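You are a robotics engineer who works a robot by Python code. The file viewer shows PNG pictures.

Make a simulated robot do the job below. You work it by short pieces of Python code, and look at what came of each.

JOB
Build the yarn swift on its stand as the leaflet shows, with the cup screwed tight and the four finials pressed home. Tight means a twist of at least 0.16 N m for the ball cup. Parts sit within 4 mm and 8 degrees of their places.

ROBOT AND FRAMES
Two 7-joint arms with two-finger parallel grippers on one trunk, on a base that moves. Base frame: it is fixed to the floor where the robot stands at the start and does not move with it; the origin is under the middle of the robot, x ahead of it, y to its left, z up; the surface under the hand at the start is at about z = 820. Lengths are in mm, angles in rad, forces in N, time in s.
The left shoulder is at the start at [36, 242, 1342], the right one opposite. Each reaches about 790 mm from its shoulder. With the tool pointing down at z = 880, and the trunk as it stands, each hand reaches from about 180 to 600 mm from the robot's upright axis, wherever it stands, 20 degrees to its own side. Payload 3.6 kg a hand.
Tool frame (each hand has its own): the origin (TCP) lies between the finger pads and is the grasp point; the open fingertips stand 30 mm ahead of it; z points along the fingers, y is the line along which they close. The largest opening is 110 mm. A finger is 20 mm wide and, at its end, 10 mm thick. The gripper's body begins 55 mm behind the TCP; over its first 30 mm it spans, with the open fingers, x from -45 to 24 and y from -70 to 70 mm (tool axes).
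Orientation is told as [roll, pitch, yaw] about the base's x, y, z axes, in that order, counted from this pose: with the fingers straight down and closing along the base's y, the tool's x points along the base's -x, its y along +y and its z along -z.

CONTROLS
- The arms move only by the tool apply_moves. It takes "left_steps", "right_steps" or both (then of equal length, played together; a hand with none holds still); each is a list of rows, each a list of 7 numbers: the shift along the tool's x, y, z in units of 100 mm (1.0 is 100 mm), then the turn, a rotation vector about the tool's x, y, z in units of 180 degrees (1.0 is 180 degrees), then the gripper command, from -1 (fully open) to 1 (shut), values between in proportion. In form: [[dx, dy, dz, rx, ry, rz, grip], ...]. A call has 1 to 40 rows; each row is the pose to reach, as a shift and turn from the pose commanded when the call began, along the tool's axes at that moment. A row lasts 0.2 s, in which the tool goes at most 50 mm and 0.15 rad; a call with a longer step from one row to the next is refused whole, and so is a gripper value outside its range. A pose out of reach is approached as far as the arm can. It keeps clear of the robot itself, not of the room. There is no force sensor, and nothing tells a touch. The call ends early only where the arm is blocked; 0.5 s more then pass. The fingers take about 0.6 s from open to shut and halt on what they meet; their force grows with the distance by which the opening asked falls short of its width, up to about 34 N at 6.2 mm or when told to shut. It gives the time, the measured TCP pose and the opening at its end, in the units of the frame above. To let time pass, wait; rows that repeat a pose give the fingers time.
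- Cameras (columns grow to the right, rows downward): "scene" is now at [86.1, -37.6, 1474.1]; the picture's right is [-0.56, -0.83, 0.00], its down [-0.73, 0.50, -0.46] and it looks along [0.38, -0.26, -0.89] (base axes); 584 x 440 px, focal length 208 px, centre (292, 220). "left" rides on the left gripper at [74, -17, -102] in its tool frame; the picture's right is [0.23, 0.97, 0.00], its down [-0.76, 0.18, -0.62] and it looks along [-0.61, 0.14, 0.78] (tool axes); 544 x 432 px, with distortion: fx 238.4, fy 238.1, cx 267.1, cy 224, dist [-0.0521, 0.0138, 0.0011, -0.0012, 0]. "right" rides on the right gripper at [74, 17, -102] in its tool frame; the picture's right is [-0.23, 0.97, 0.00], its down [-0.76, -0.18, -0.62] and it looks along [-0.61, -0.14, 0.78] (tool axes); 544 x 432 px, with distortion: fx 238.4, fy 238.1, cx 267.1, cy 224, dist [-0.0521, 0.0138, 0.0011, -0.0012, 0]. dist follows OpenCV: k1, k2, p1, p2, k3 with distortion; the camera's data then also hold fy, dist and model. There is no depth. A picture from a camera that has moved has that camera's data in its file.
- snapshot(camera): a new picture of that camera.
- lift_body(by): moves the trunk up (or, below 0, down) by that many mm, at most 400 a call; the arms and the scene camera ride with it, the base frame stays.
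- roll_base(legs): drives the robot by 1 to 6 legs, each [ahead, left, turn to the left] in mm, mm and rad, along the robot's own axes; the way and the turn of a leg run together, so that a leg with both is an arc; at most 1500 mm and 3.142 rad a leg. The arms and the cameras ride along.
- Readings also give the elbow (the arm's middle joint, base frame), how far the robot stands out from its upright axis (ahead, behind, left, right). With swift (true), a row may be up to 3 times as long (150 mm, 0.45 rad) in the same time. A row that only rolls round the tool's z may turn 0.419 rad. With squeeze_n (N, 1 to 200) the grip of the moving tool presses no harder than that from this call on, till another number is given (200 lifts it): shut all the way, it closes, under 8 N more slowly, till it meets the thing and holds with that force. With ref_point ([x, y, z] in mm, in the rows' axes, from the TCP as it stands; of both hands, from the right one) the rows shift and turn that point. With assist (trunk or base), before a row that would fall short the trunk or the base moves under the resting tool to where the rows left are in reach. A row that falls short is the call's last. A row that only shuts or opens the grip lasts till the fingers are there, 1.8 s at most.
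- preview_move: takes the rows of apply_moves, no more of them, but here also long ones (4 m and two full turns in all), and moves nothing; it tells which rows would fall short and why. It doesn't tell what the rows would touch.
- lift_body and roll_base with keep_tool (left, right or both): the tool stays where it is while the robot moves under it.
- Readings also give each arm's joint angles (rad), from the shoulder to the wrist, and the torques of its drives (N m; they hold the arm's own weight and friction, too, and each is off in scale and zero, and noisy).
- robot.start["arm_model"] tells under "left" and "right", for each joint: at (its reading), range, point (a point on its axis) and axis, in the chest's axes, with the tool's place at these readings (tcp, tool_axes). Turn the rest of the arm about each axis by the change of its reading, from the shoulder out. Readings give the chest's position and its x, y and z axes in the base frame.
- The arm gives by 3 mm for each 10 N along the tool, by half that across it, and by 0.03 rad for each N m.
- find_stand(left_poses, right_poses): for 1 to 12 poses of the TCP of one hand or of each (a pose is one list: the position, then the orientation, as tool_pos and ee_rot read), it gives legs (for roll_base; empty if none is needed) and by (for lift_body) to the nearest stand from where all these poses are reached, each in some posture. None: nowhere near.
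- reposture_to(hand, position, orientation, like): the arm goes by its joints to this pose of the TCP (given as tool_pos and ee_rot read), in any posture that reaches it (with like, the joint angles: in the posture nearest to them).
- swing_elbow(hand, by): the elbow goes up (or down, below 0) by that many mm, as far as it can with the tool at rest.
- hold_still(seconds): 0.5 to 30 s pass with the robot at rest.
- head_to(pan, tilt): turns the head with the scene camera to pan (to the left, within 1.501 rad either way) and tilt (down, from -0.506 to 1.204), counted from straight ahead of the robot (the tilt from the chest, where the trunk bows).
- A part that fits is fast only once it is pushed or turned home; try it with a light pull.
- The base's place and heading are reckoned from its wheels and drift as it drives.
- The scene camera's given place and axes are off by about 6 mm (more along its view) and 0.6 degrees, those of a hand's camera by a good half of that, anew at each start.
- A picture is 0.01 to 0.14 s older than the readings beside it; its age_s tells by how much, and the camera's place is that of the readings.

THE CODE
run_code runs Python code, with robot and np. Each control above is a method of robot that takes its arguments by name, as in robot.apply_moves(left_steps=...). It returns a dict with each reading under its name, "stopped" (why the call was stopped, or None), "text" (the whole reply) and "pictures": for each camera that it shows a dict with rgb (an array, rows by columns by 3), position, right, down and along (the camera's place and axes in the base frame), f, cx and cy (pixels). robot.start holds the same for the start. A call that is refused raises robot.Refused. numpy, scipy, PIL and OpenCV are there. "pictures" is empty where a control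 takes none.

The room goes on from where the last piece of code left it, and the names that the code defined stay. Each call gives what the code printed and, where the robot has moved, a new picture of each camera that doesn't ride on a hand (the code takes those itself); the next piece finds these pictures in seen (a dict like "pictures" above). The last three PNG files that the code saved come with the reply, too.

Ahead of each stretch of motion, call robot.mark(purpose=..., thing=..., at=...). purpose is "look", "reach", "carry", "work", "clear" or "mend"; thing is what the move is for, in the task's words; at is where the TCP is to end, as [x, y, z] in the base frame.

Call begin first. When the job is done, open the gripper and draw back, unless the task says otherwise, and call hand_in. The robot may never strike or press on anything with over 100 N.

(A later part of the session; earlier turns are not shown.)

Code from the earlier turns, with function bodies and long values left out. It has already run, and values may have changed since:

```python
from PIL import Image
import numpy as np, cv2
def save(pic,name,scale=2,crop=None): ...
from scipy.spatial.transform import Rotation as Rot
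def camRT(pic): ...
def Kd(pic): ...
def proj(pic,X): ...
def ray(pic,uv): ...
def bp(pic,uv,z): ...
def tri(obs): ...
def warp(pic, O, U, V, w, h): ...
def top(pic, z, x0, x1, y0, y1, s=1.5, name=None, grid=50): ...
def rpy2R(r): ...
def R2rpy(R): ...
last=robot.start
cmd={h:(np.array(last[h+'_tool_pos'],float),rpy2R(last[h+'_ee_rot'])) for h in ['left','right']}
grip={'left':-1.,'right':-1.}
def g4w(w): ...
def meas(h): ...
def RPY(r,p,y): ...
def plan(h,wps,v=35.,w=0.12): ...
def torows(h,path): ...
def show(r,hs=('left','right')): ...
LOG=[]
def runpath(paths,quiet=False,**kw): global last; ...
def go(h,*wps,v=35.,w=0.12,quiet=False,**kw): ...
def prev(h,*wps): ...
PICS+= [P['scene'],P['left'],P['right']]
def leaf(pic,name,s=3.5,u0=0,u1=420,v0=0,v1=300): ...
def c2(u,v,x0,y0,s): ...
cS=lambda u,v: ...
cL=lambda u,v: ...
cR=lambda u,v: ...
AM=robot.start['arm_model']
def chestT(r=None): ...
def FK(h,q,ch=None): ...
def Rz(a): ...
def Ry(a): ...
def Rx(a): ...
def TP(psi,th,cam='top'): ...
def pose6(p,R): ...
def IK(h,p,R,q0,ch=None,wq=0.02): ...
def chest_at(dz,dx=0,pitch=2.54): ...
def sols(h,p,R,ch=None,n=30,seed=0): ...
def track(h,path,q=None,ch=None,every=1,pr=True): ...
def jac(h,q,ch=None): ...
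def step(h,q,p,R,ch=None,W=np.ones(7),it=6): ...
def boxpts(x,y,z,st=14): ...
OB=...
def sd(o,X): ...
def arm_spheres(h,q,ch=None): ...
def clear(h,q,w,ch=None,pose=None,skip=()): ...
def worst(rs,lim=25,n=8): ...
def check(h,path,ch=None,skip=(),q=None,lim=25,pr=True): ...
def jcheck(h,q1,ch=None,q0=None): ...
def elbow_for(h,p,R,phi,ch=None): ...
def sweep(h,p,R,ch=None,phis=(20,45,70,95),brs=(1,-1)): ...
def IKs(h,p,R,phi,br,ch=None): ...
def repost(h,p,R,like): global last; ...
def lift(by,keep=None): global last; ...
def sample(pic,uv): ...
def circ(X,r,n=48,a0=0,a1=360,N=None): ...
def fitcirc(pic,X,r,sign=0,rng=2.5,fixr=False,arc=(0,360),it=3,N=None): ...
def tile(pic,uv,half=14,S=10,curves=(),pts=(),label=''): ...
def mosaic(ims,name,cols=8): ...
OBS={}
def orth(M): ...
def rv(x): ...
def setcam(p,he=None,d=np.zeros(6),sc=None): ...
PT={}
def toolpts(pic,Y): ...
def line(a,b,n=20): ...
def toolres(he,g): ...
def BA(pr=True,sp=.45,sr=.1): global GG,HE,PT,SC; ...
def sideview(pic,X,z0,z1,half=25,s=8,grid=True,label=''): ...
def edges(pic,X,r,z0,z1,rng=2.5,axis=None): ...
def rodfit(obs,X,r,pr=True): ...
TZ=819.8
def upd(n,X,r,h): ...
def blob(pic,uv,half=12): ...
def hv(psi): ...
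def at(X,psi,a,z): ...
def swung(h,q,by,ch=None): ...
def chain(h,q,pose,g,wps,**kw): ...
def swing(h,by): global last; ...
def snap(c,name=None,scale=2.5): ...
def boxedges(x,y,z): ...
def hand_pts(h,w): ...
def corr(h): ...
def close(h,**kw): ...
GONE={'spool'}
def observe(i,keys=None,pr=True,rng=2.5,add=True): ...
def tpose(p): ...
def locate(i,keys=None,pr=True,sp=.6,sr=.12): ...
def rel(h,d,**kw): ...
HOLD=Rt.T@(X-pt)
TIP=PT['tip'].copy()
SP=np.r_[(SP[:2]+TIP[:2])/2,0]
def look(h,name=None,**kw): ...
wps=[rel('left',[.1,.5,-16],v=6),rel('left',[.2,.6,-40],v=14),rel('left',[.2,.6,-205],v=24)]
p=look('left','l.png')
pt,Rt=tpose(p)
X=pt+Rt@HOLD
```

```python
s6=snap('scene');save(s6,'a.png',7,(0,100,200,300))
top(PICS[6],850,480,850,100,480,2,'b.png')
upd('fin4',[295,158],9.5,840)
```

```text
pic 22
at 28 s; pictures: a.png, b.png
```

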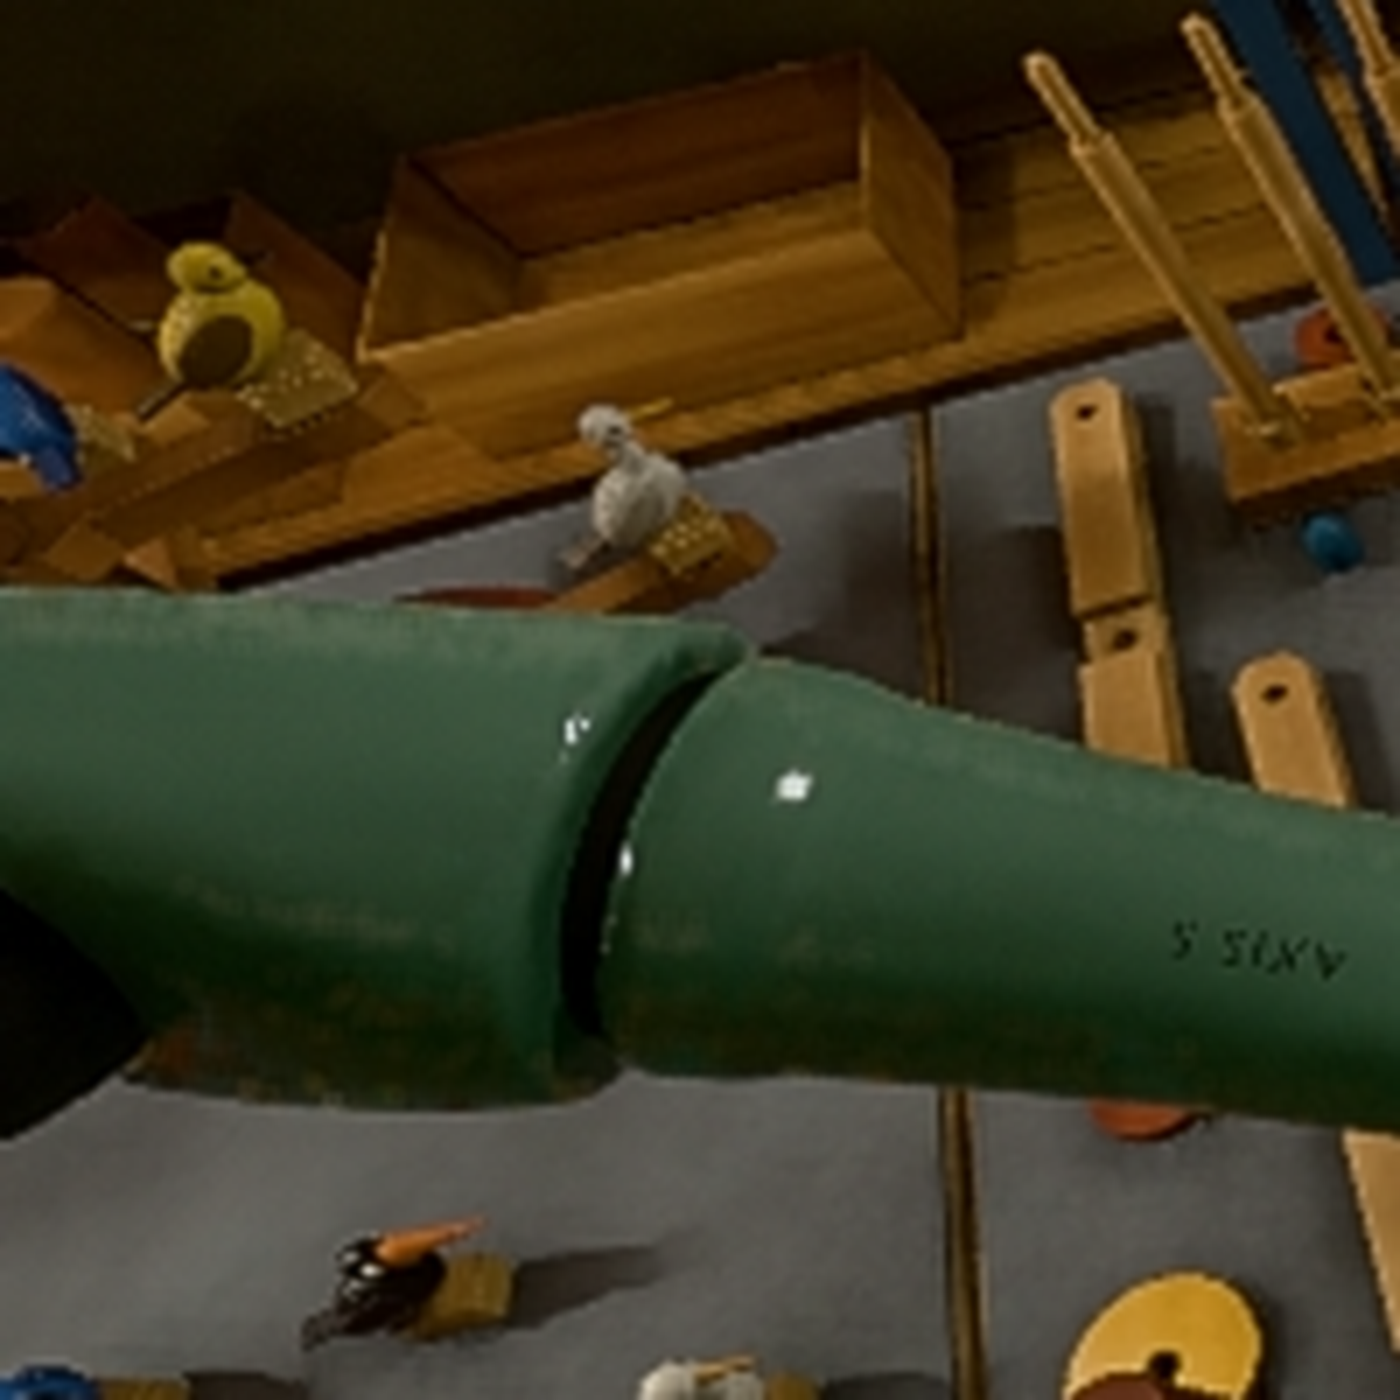

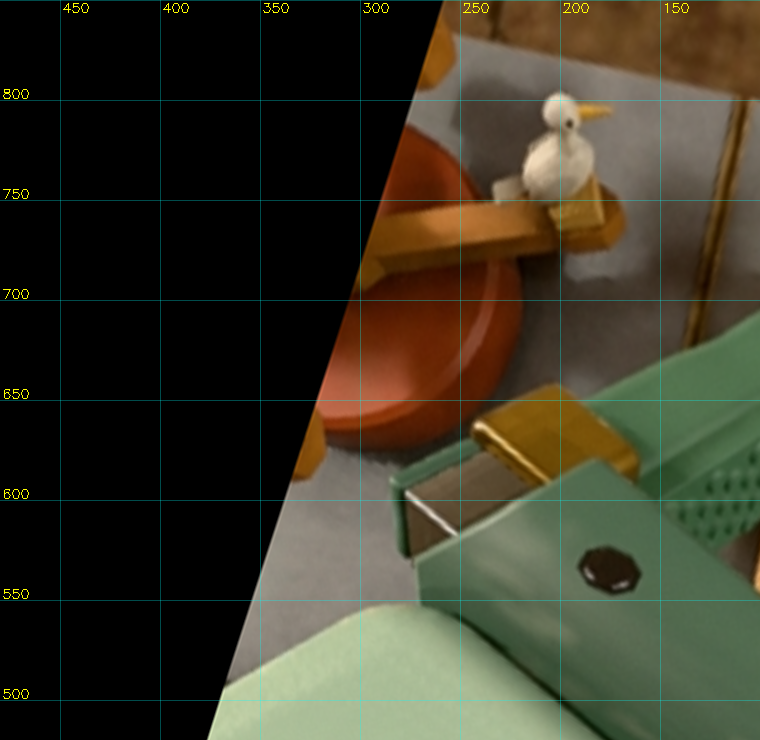

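```python
print('gull',tri([(PICS[6],c2(197,258,0,100,4)),(s6,c2(603,428,0,100,7))]))
print('branch end',tri([(PICS[6],c2(315,340,0,100,4)),(s6,c2(765,545,0,100,7))]))
print('yellow',tri([(PICS[0],c2(240,452,0,0,2.5)),(s6,c2(205,268,0,100,7))]))
print('white bird',tri([(PICS[7],c2(865,958,0,130,6)),(PICS[10],c2(570,1067,0,120,6)),(PICS[1],cR(1012,440))]))
print('yellow bird',tri([(PICS[7],c2(880,1142,0,130,6)),(PICS[1],cR(1076,342))]))
print('toucan',tri([(PICS[7],c2(660,885,0,130,6)),(s6,c2(362,1258,0,100,7))]))
OB['birdtree']=('cyl',700,310,165,TZ,1150)
OB['birds']=('cap',[320,275],[420,255],30,TZ,880)
OB['birds2']=('cap',[340,400],[500,350],60,TZ,885)
DISC=PT['disc'].copy()
pd_=-62;Rd=TP(pd_,50);pgd=at(DISC,pd_,15.2,TZ+26.9+0.6)
p0=cmd['left'][0]-[0,0,11]
wps=[dict(p=p0,v=6),dict(w=50,n=2),dict(p=p0-hv(-45)*38+[0,0,20],v=22),dict(p=[360,-70,960]),dict(p=[385,60,985],R=Rd,w=74),dict(p=pgd+[22,6,90]),dict(p=pgd+[2,2,30])]
check('left',plan('left',wps+[dict(p=pgd)]),lim=45)
```

```text
gull (array([736.20311192, 174.40423523, 920.91317373]), [array([-0.1,  0.1]), array([ 0.1, -0. ])])
branch end (array([727.50285493, 167.83884672, 860.87803399]), [array([ 0.5, -0.3]), array([-0.4,  0.2])])
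yellow (array([ 692.61233825,  197.83034384, 1027.83576307]), [array([ 1.3, -1.2]), array([-2.1,  1.5])])
white bird (array([388.6220765 , 229.26951929, 908.43632097]), [array([0.7, 0.1]), array([-1.6,  0.6]), array([-0.8,  0.3])])
yellow bird (array([334.13792945, 274.11036332, 852.33683769]), [array([0.3, 0.1]), array([0.2, 0.4])])
toucan (array([507.57755584, 327.33371358, 860.07230354]), [array([ 0. , -0.1]), array([-0. ,  0.1])])
  rows 20 ikerr 80.6 margin [0.61 0.23 0.   0.02 2.05 1.39 0.84] min|j6| 0.24 qend [ 1.59  1.19 -2.28  2.33  0.1  -0.32 -2.05] elbow [ 208.  524. 1131.]
  clear: [(('body', 'birds'), -20, 19), (('fing', 'spindle'), -5, 0), (('wrist', 'birds'), -4, 19), (('fing', 'birds'), -2, 19), (('fing', 'table'), 1, 19), (('fing', 'fin4'), 1, 19), (('fing', 'disc'), 7, 19), (('fing', 'standbase'), 8, 1)]
at 28 s; pictures: none, as the robot has not moved
```

```python
def cylpts(x,y,r,z0,z1): return np.r_[circ([x,y,z0],r,30)[0],circ([x,y,z1],r,30)[0]]
ims=[]
for i in (0,1,7,10):
    p=PICS[i];ims.append(tile(p,proj(p,[400,258,850]),26,7.5,[cylpts(403,258,24,TZ,TZ+1),cylpts(403,258,24,884,885),cylpts(325,275,20,860,861)]))
mosaic(ims,'m.png',4)
def step(h,q,p,R,ch=None,W=None,it=6):
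    rg=np.array(AM[h]['range'])
    for k in range(it):
        pp,RR,J=jac(h,q,ch)
        e=np.r_[(p-pp)/200,Rot.from_matrix(R@RR.T).as_rotvec()];J=J.copy();J[:3]/=200
        Jp=J.T@np.linalg.inv(J@J.T+1e-4*np.eye(6))
        lo=np.maximum(.5-(q-rg[:,0]),0);hi=np.maximum(.5-(rg[:,1]-q),0);z=(lo-hi)*.25;z[3]=0
        dq=Jp@e+(np.eye(7)-Jp@J)@z*(k<it-1)
        q=np.clip(q+dq,rg[:,0],rg[:,1])
    pp,RR,_=jac(h,q,ch)
    return q,np.linalg.norm(pp-p),np.degrees(Rot.from_matrix(R@RR.T).magnitude())
OB['birds']=('cyl',403,258,24,TZ,885);OB['birds3']=('cyl',325,275,22,TZ,862)
for pd_ in (-48,-55):
    Rd=TP(pd_,50);pgd=at(DISC,pd_,15.2,TZ+26.9+0.6)
    wps=[dict(p=p0,v=6),dict(w=50,n=2),dict(p=p0-hv(-45)*38+[0,0,20],v=22),dict(p=[385,-70,960]),dict(p=[415,60,975],R=Rd,w=72),dict(p=pgd+[30,0,105]),dict(p=pgd+[4,2,35])]
    check('left',plan('left',wps+[dict(p=pgd)]),lim=45)
prev('left',*wps)
```

```text
rows 23 ikerr 29.1 margin [1.15 0.26 0.42 0.   2.02 1.3  0.99] min|j6| 0.68 qend [ 1.31  1.21 -2.05  2.43  0.03 -0.68 -1.75] elbow [ 194.  524. 1101.]
  clear: [(('fing', 'spindle'), -5, 0), (('body', 'birds3'), -1, 22), (('fing', 'table'), 1, 22), (('fing', 'disc'), 6, 22), (('fing', 'fin4'), 7, 22), (('fing', 'tube'), 7, 22), (('fing', 'standbase'), 8, 1), (('body', 'tube'), 12, 19)]
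  rows 23 ikerr 2.2 margin [1.06 0.26 0.36 0.   2.02 1.3  0.68] min|j6| 0.5 qend [ 1.31  1.24 -2.01  2.38  0.16 -0.5  -2.03] elbow [ 187.  528. 1106.]
  clear: [(('fing', 'spindle'), -5, 0), (('body', 'birds3'), 0, 22), (('fing', 'table'), 1, 22), (('fing', 'fin4'), 4, 22), (('fing', 'disc'), 6, 22), (('fing', 'standbase'), 8, 1), (('body', 'birds'), 9, 22), (('fing', 'tube'), 9, 22)]
left hand would fall short: row 6 (row 6: the arm would meet the robot's body; short by 11.0 mm and 0.0 rad; another posture of the arm reaches the last pose; with assist the robot looks for a place from which the rows are in reach)
at 28 s; pictures: scene, m.png
```

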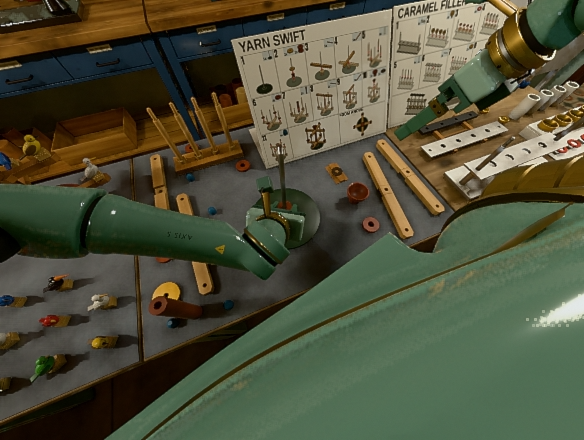

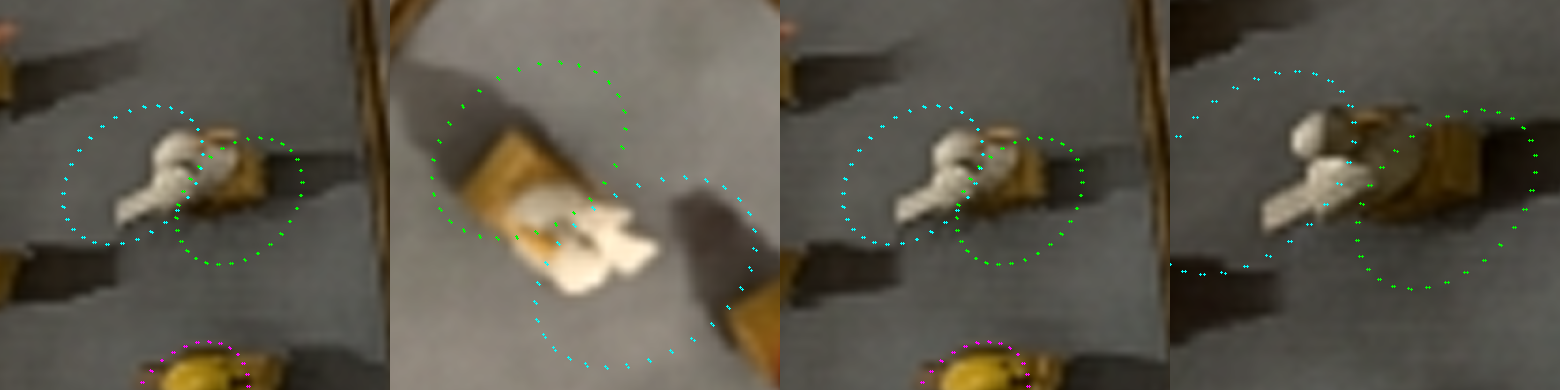

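```python
OB['birds']=('cyl',410,256,20,TZ,880);OB['birds3']=('cyl',331,275,17,TZ,860)
go('left',dict(p=p0,v=6),dict(n=1),quiet=True)
robot.mark(purpose='clear',thing='spool',at=list(map(float,p0-hv(-45)*40+[0,0,20])))
go('left',dict(w=52,n=2),dict(p=p0-hv(-45)*40+[0,0,20],v=22))
p=look('left','l.png')
X,r2,rms=fitcirc(p,[SP[0],SP[1],860.7],18,0,2,arc=(60,210));print(X,r2,rms)
mosaic([sideview(p,SP,815,890,35,10),tile(p,proj(p,X),40,9,[circ([SP[0],SP[1],861.7],18)[0],circ([SP[0],SP[1],836],18)[0]])],'m.png')
robot.mark(purpose='reach',thing='disc',at=list(map(float,pgd)))
r=lift(140,'right')
```

```text
left pos [ 346.5 -142.4  879.6] rpy [  0.2  49.9 134.9] w 51.9 err [ 9.5 -8.1 -6.4] [-0.01  0.15 -0.26] q [ 1.68 -0.13 -2.13  2.03  0.71 -1.42 -0.86] elb [380.3, 175.0, 1139.8]
t 30.1 stopped None chest [57.6, -0.1, 1172.4]
pic 23
located 23 4 d [-0.64 -0.15  0.18] [-0.03  0.01 -0.02] vs cmd [ 8.81 -8.25 -6.22] rms 0.11
[ 373.67381269 -171.22482354  860.7       ] 17.575961926632647 0.1983880314214399
left pos [ 345.2 -142.9 1021.2] rpy [  0.2  49.8 134.9] w 51.9 err [0. 0. 0.] [0. 0. 0.] q [ 1.52 -0.04 -2.06  1.96  0.68 -1.31 -1.05] elb [349.5, 203.7, 1261.3]
right pos [ 291.2 -431.3 1068.4] rpy [  -0.2   25.1 -169.9] w 110.2 err [ 1.2 -1.3 -1.6] [ 0.17 -0.07  0.19] q [-0.71  0.92  0.81  2.4   1.67 -1.7  -2.5 ] elb [-63.0, -502.0, 1172.8]
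t 32.8 stopped None chest [22.2, 0.0, 1310.5]
[[0.9982, 0.0, -0.0602], [0.0, 1.0, 0.0003], [0.0602, -0.0003, 0.9982]] [415.0, 270.0, 303.0, 575.0] [-427.0, 337.0]
at 33 s; pictures: scene, l.png, m.png
```

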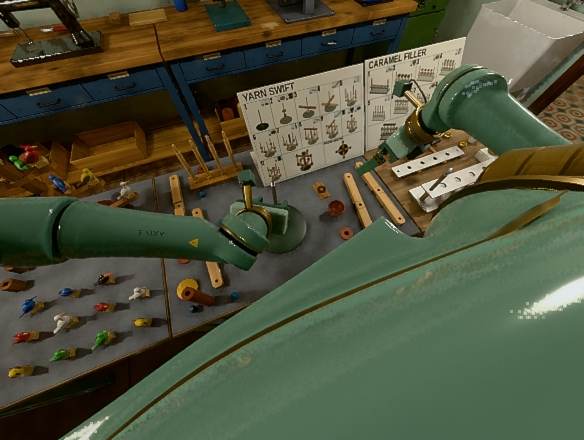

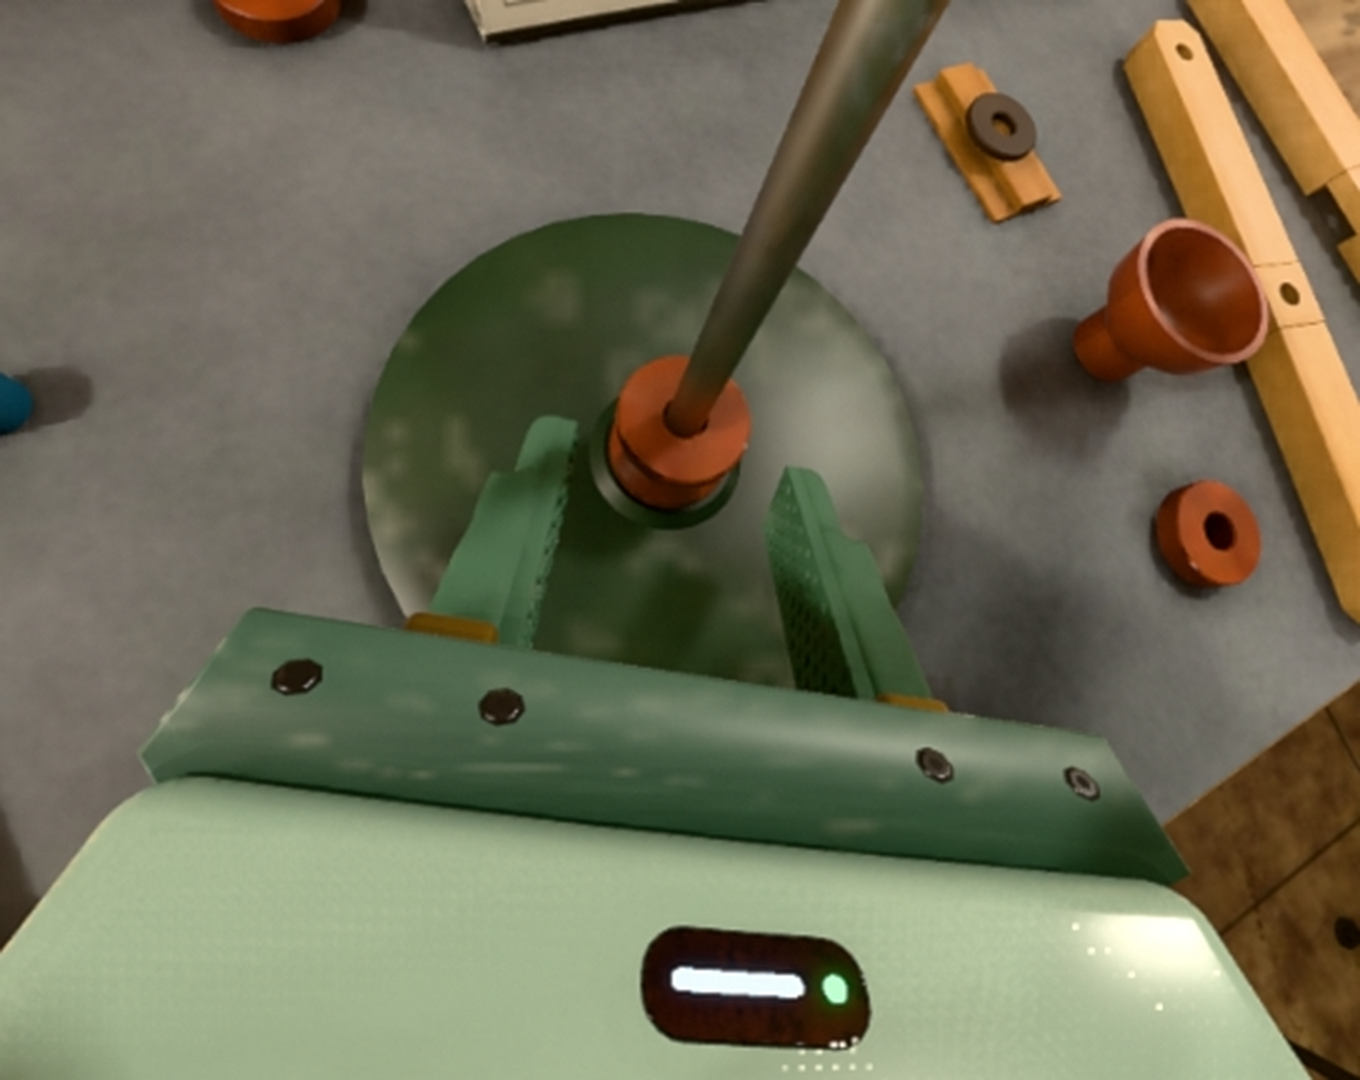

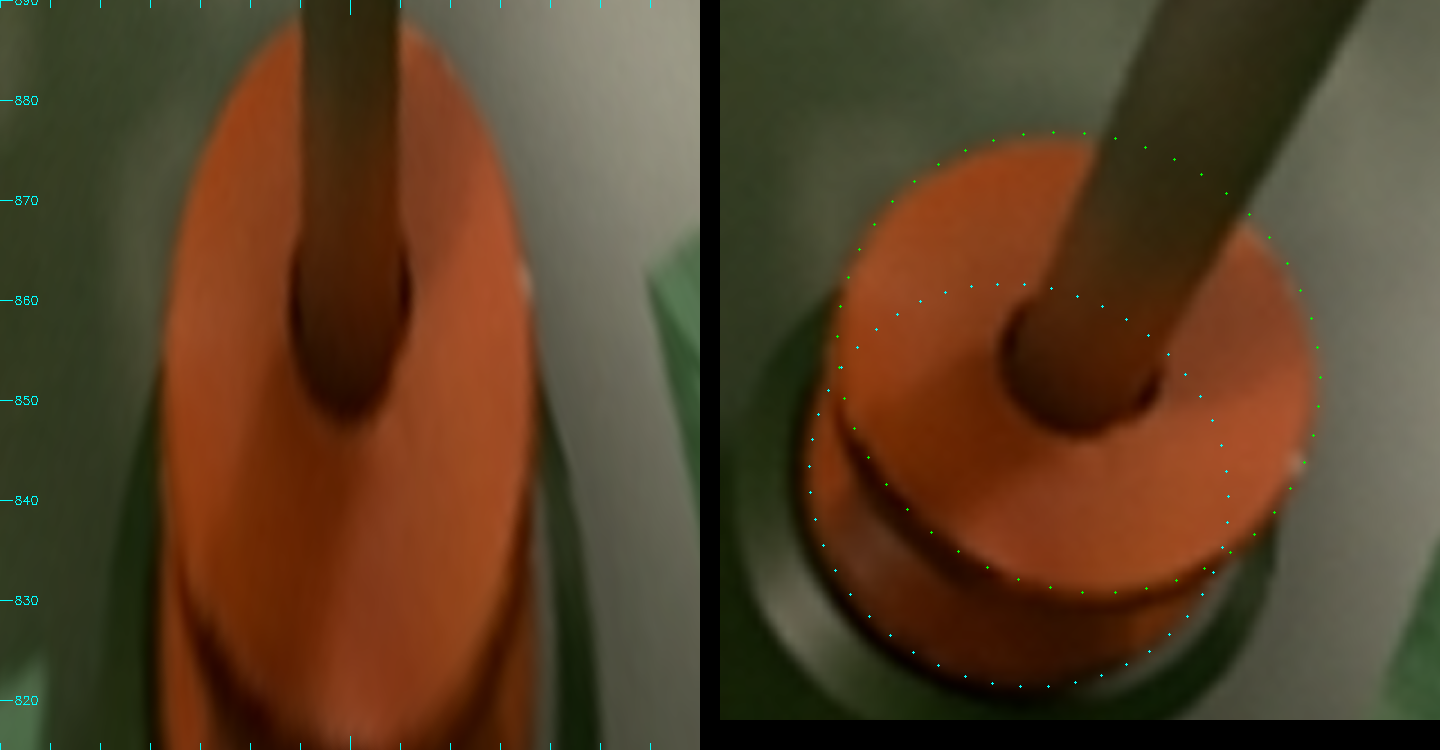

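```python
print(LOG[-2][1]['text'][:700]);print(LOG[-2][1].keys())
OB['spoolS']=('cyl',SP[0],SP[1],18,TZ,862)
pd_=-50;Rd=TP(pd_,46);pgd=at(DISC,pd_,13.5,TZ+28.0+0.5)
wps=[dict(p=[375,-60,1015]),dict(p=[405,60,985],R=Rd,w=72),dict(p=pgd+[26,0,105]),dict(p=pgd+[4,2,35])]
check('left',plan('left',wps+[dict(p=pgd)]),lim=45)
prev('left',*wps,dict(p=pgd))
```

```text
clock: 30.1
left_tool_pos: [346.5, -142.4, 879.6]
left_ee_rot: [0.003, 0.871, 2.354]
left_grip_width: 51.9
left_joint angles: [1.679, -0.133, -2.128, 2.03, 0.709, -1.421, -0.86]
left_joint torques: [10.82, -1.29, 6.53, 1.72, -0.89, -0.27, 0.11]
left_elbow: [380.3, 175.0, 1139.8]
left hand out of reach, approached as far as the arm can: row 5 (row 5: the arm would meet the robot's body; short by 14.0 mm and 0.0 rad)
right_tool_pos: [290.9, -431.4, 1069.1]
right_ee_rot: [-0.001, 0.441, -2.966]
right_grip_width: 110.2
right_joint angles: [-0.817, 1.061, 1.504, 2.475, 2.323, -2.021, -2.224]
right_joint torques: [0.71, 6.72, 4.71, -0.81, 0.12, 0.11, 0.03]
right_elbow: [-26.3, -529.6, 1098.9]
left
dict_keys(['stopped', 'text', 'clock', 'left_tool_pos', 'left_ee_rot', 'left_grip_width', 'left_joint angles', 'left_joint torques', 'left_elbow', 'left hand out of reach, approached as far as the arm can', 'right_tool_pos', 'right_ee_rot', 'right_grip_width', 'right_joint angles', 'right_joint torques', 'right_elbow', "left joints allow a turn about the tool's z of", 'trunk travel left (down, up)', 'robot x, y, heading', 'stands out', 'chest position', 'chest axes', 'head pan, tilt'])
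  rows 16 ikerr 0.0 margin [1.4  0.45 0.35 0.34 2.23 1.58 1.23] min|j6| 0.45 qend [ 0.93  0.94 -1.94  1.91 -0.25 -0.45 -1.64] elbow [ 193.  477. 1169.]
  clear: [(('fing', 'table'), 0, 15), (('body', 'birds3'), 6, 15), (('fing', 'disc'), 6, 15), (('fing', 'tube'), 8, 15), (('fing', 'fin4'), 8, 15), (('body', 'tube'), 10, 15), (('fing', 'spindle'), 18, 0), (('body', 'birds'), 23, 15)]
every row is in reach
at 33 s; pictures: scene
```

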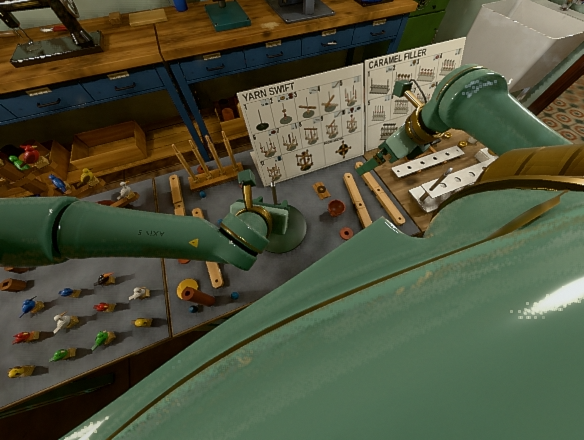

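```python
def runpath(paths,quiet=False,pre=True,**kw):
    global last
    n=max(len(p) for p in paths.values())
    for h in paths:
        paths[h]=list(paths[h])+[paths[h][-1]]*(n-len(paths[h]))
    for i in range(0,n,40):
        a={h+'_steps':torows(h,paths[h][i:i+40]) for h in paths}
        if pre:
            t=robot.preview_move(**a)['text']
            if 'every row is in reach' not in t: raise RuntimeError(t)
        r=robot.apply_moves(**a,**kw);last=r
        for h in paths:
            p,R,g=paths[h][min(n,i+40)-1];cmd[h]=(p,R);grip[h]=g
        LOG.append(({h:cmd[h] for h in cmd},{k:v for k,v in r.items() if k!='pictures'}))
        if r['stopped'] or any('out of reach' in k for k in r):
            for h in paths: cmd[h]=meas(h)
            raise RuntimeError('STOPPED '+r['text'])
    if not quiet: show(r,list(paths))
    return r
go('left',*wps)
p=look('left','l.png',keys=[k for k in PT if k!='disc'])
X,r2,rms=fitcirc(p,DISC,5.5,1,3);print(X,r2,rms)
X2,r3,rms=fitcirc(p,X,30,-1,3,arc=(-100,10));print(X2,r3,rms)
mosaic([tile(p,proj(p,X),60,8,[circ(X,r2)[0],circ(X,30)[0],circ(X-[0,0,4.8],30)[0]])],'m.png')
```

```text
left pos [352.  165.9 881.6] rpy [  0.3  46.  130.5] w 72.4 err [ 0.6  0.7 -1.7] [-0.14  0.15  0.26] q [ 1.14  0.95 -2.12  2.   -0.22 -0.5  -1.54] elb [213.5, 482.4, 1203.2]
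t 35.9 stopped None chest [21.0, 0.4, 1313.6]
pic 24
located 24 4 d [ 0.18 -1.22  0.69] [-0.01 -0.03 -0.14] vs cmd [ 0.81 -0.48 -1.01] rms 0.17
[355.77655626 150.75837988 824.56246406] 5.590556388459761 0.294548374024916
[355.29334422 150.55337819 824.56246406] 29.04432359498091 0.11950953121103436
at 36 s; pictures: scene, l.png, m.png
```

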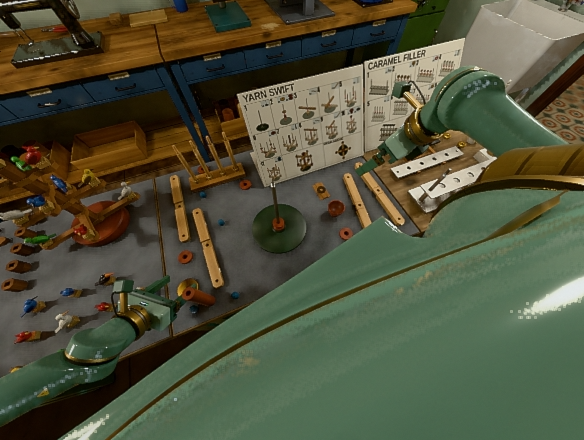

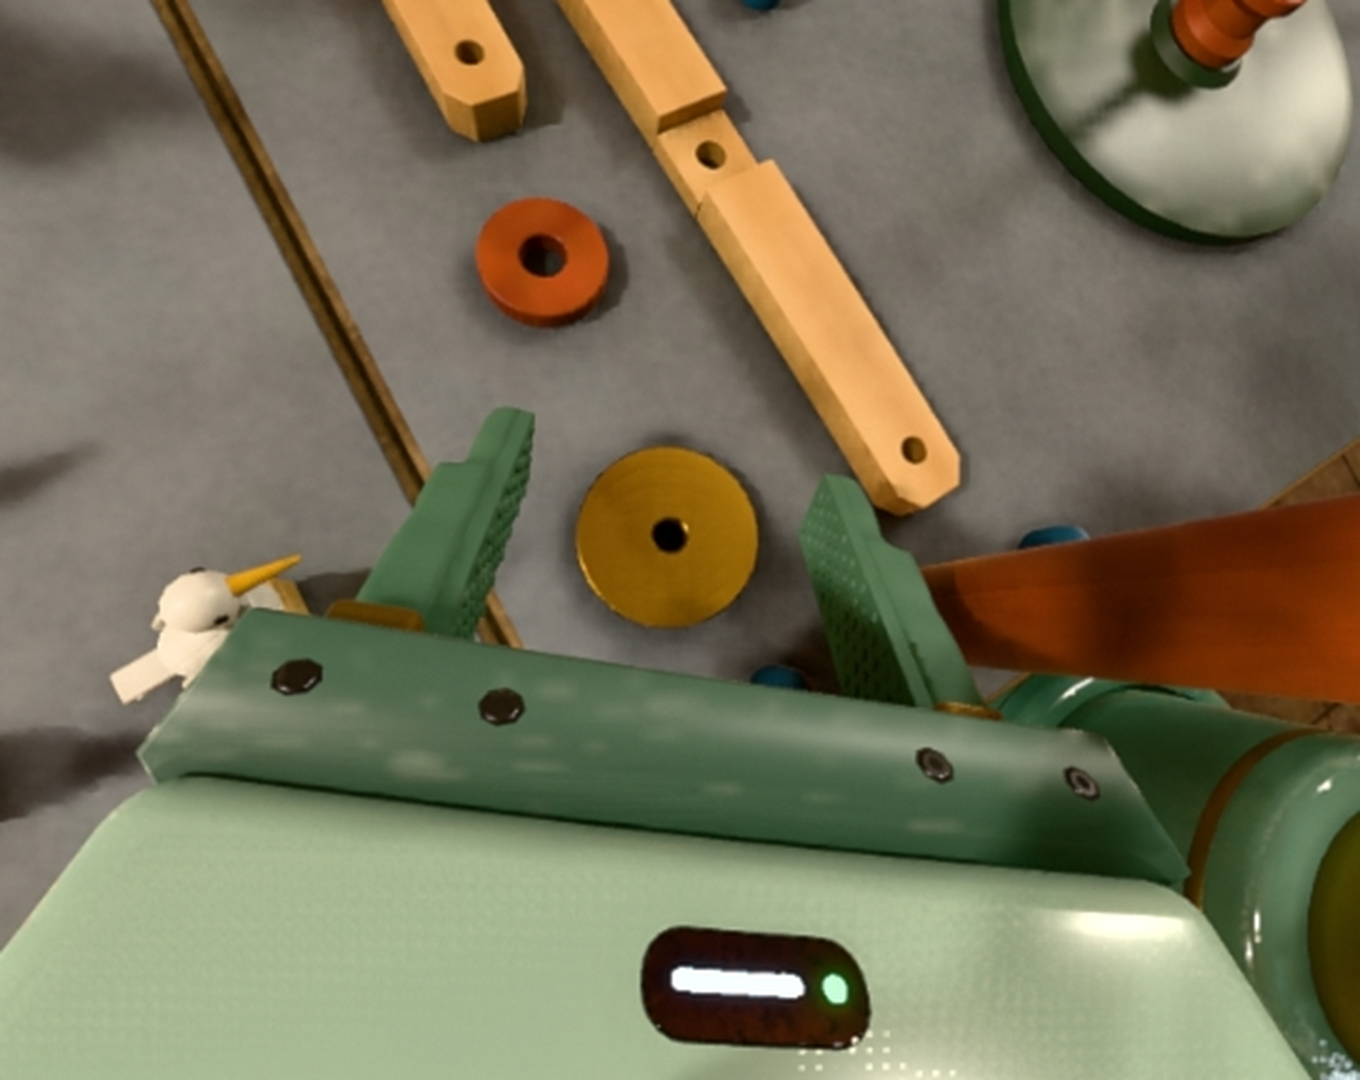

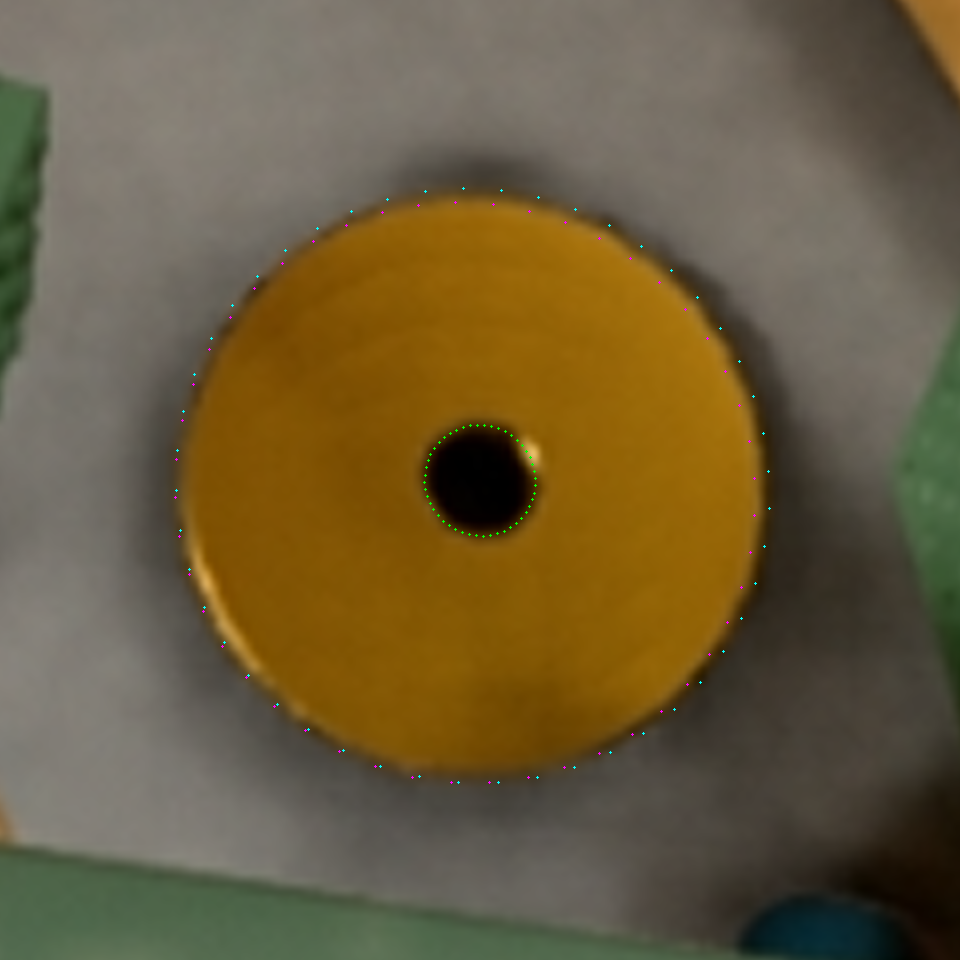

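```python
observe(24,[k for k in PT if k!='disc']);OBS[24,'disc']=proj(p,X)
for i in (21,23): observe(i)
BA(2,sp=.6,sr=.12)
p=PICS[24];print(fitcirc(p,PT['disc'],28.5,-1,3))
ims=[sideview(PICS[i],PT['disc'],790,850,36,8,label=str(i)) for i in (1,22)]
# table height from the arm's foot edge
p=PICS[24];a,b=PT['A1n'],PT['A1c'];u=(b-a)*[1,1,0];u/=np.linalg.norm(u);n=np.array([-u[1],u[0],0])
im=warp(p,np.r_[a[:2],845]+n*15+u*140,-u/8,[0,0,-1/8],1300,300).copy()
for z in (820,828,836): cv2.line(im,(0,int((845-z)*8)),(40,int((845-z)*8)),(0,255,255),1);cv2.line(im,(600,int((845-z)*8)),(640,int((845-z)*8)),(0,255,255),1)
mosaic(ims,'m.png');Image.fromarray(im).save('m2.png')
top(p,835.9,290,480,10,110,7,'m3.png',grid=10)
```

```text
24 {'A1c': (-0.1, -0.2), 'A1n': (-0.0, -0.0), 'A2n': (0.1, -0.1), 'ring2': (-0.0, 0.4)}
21 {'B1c': (0.1, 0.1), 'B1f': (0.0, -0.1), 'ring1': (0.1, -0.1), 'ring3': (0.0, -0.1)}
23 {'B1c': (0.1, 0.2), 'B1f': (0.1, 0.1), 'ring3': (0.0, -0.1), 'washer': (-0.2, -0.0)}
cost 54.3 n 111 geom [-0.7  1.  -0.2 -0.4  3.1  1.8 -2.8] toolres 3.3
left [  77.31  -19.35 -103.65] [-0.21 -0.26  0.1 ] sd [0.49 0.22 0.78] [0.06 0.06 0.06]
right [ 70.18  19.72 -97.95] [-0.44  0.03 -0.24] sd [0.51 0.28 0.75] [0.09 0.09 0.07]
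scene [ 0.4 -2.4  2.7] [ 0.48 -0.28  0.27]
1 left 11 rms 0.09 max 0.2 [ 0.3  0.5 -0.3] [ 0.09 -0.03  0.12]
2 right 6 rms 0.08 max 0.14 [-0.   0.3  0.1] [0.01 0.05 0.03]
5 right 6 rms 0.06 max 0.11 [ 0.1 -0.6  0.2] [-0.09 -0.03  0.02]
6 left 14 rms 0.09 max 0.23 [-0.2 -0.1 -0.5] [ 0.13  0.   -0.04]
7 scene 14 rms 0.07 max 0.2 [-0.1 -0.1  0. ] [ 0.   -0.03 -0.  ]
8 left 10 rms 0.1 max 0.22 [ 1.1 -1.1  0.4] [-0.02  0.03 -0.05]
9 right 6 rms 0.07 max 0.12 [ 0.2  0.1 -0.2] [ 0.01 -0.05 -0.06]
10 scene 14 rms 0.1 max 0.23 [ 0.2  0.  -0.1] [ 0.   -0.04 -0.01]
14 left 2 rms 0.04 max 0.05 [0.5 0.6 0.2] [ 0.02 -0.03  0.11]
16 left 1 rms 0.02 max 0.03 [-0.2  0.2 -0.2] [ 0.01  0.01 -0.  ]
18 left 14 rms 0.11 max 0.39 [-1.   0.5  0.4] [ 0.05 -0.02  0.03]
21 left 4 rms 0.04 max 0.06 [-0.4  0.8 -0.9] [0.1  0.07 0.06]
23 left 4 rms 0.08 max 0.13 [-0.5 -0.1  0.2] [-0.04  0.01 -0.02]
24 left 5 rms 0.06 max 0.14 [ 0.2 -1.   0.6] [-0.04 -0.05 -0.09]
{'A1c': [448.8, 51.5, 827.9], 'A1f': [572.2, 31.8, 835.9], 'A1n': [325.3, 71.2, 835.9], 'A2c': [639.0, 74.0, 827.8], 'A2f': [761.2, 47.6, 835.8], 'A2n': [516.8, 100.4, 835.8], 'B1c': [283.9, -443.9, 836.0], 'B1f': [398.9, -493.0, 835.9], 'B1n': [168.9, -394.8, 835.9], 'B2c': [292.7, -540.7, 835.9], 'B2f': [415.0, -566.8, 835.9], 'B2n': [170.5, -514.3, 835.9], 'disc': [355.7, 151.7, 827.6], 'ring1': [593.5, -161.9, 828.8], 'ring2': [451.3, 123.9, 828.6], 'ring3': [230.9, -338.1, 828.8], 'ring4': [753.2, -61.6, 828.8], 'spool': [596.8, -101.9, 845.7], 'tip': [373.3, -171.3, 1062.4], 'tube': [289.4, 113.1, 959.8], 'washer': [413.1, -378.7, 831.3]}
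(array([355.57589041, 151.83589352, 827.63703307]), 28.660412886908, 0.3633673613061681)
at 36 s; pictures: m.png, m2.png, m3.png
```

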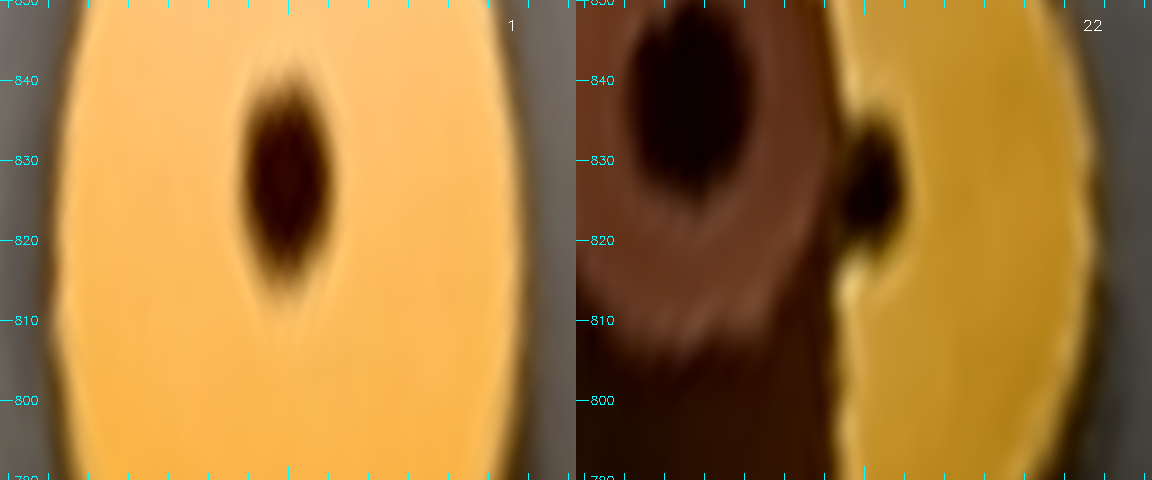

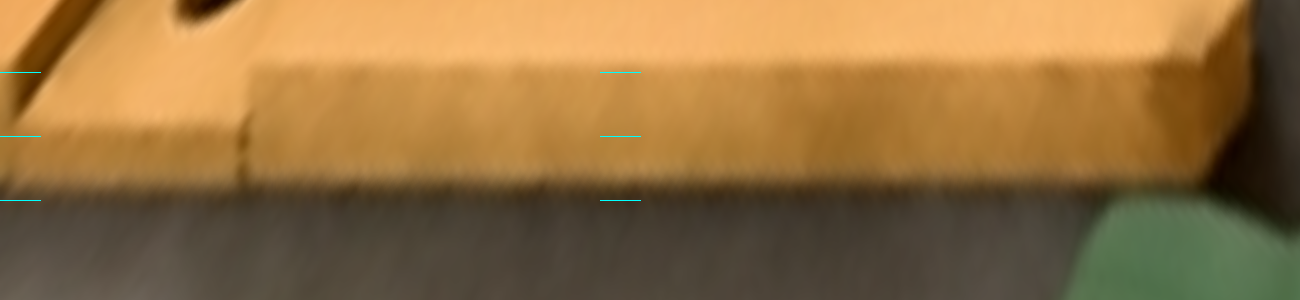

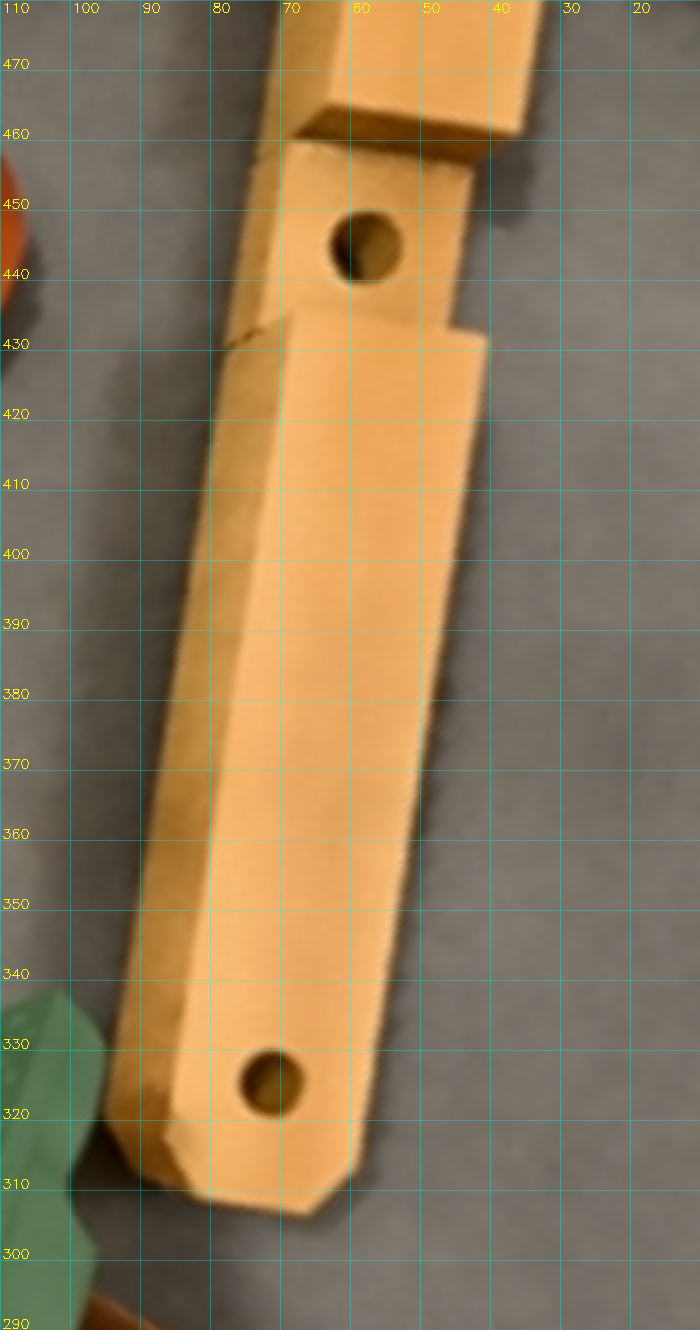

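```python
def sync(h,p,w=1.):
    """take the located pose of picture p as the commanded one"""
    pt,Rt=tpose(p);d=(pt-p['cmd'][0])*w;dr=Rot.from_matrix(Rt@p['cmd'][1].T).as_rotvec()*w
    cmd[h]=(cmd[h][0]+d,rv(dr)@cmd[h][1]);print('sync',np.round(d,2),np.round(np.degrees(dr),2))
sync('left',PICS[24],.8)
DISC=PT['disc'].copy();GONE.add('disc')
pgd=at(DISC,pd_,13.6,TZ+28.0+1.0)
go('left',dict(p=pgd+[0,0,8],R=Rd,v=15),dict(p=pgd,v=5))
p=look('left');X,r2,rms=fitcirc(p,DISC,5.5,1,3);pt,Rt=tpose(p);print(X,r2,rms,'along',(X-pt)@hv(pd_),'lat',(X-pt)@hv(pd_+90))
if np.linalg.norm(X-DISC)<2:
    close('left')
    p=look('left','l.png');X,r2,rms=fitcirc(p,DISC,5.5,1,3);pt,Rt=tpose(p);HOLD=Rt.T@(X-pt);print(X,r2,rms,HOLD)
```

```text
sync [ 0.62 -0.22 -0.86] [-0.14  0.08  0.13]
left pos [347.7 161.6 848.9] rpy [ -0.5  46.  129.8] w 72.4 err [ 0.8 -0.5  0.1] [ 0.24 -0.21  0.1 ] q [ 1.01  0.9  -2.05  1.9  -0.33 -0.48 -1.49] elb [207.6, 470.8, 1179.5]
t 37.1 stopped None chest [21.0, 0.3, 1313.6]
pic 25
located 25 3 d [ 0.32  0.66 -0.21] [ 0.08  0.03 -0.03] vs cmd [ 1.09  0.14 -0.11] rms 0.13
[356.07659368 151.64920987 827.63703307] 5.543396696961733 0.32563022883239123 along 13.311519348030602 lat -0.6468317059385942
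left pos [347.3 163.7 850.3] rpy [ -0.4  46.1 129.8] w 57.3 err [0.4 1.6 1.5] [ 0.13 -0.26  0.12] q [ 1.01  0.91 -2.05  1.9  -0.33 -0.48 -1.49] elb [207.6, 470.8, 1179.5]
t 38.1 stopped None chest [20.8, 0.3, 1313.6]
pic 26
located 26 3 d [ 0.54 -1.16 -1.  ] [ 0.11  0.07 -0.08] vs cmd [0.92 0.42 0.5 ] rms 0.14
[356.30258837 152.57695116 827.63703307] 5.610703662868151 0.27368426450088934 [-6.47433621  0.04451523 24.45920143]
at 38 s; pictures: scene, l.png
```

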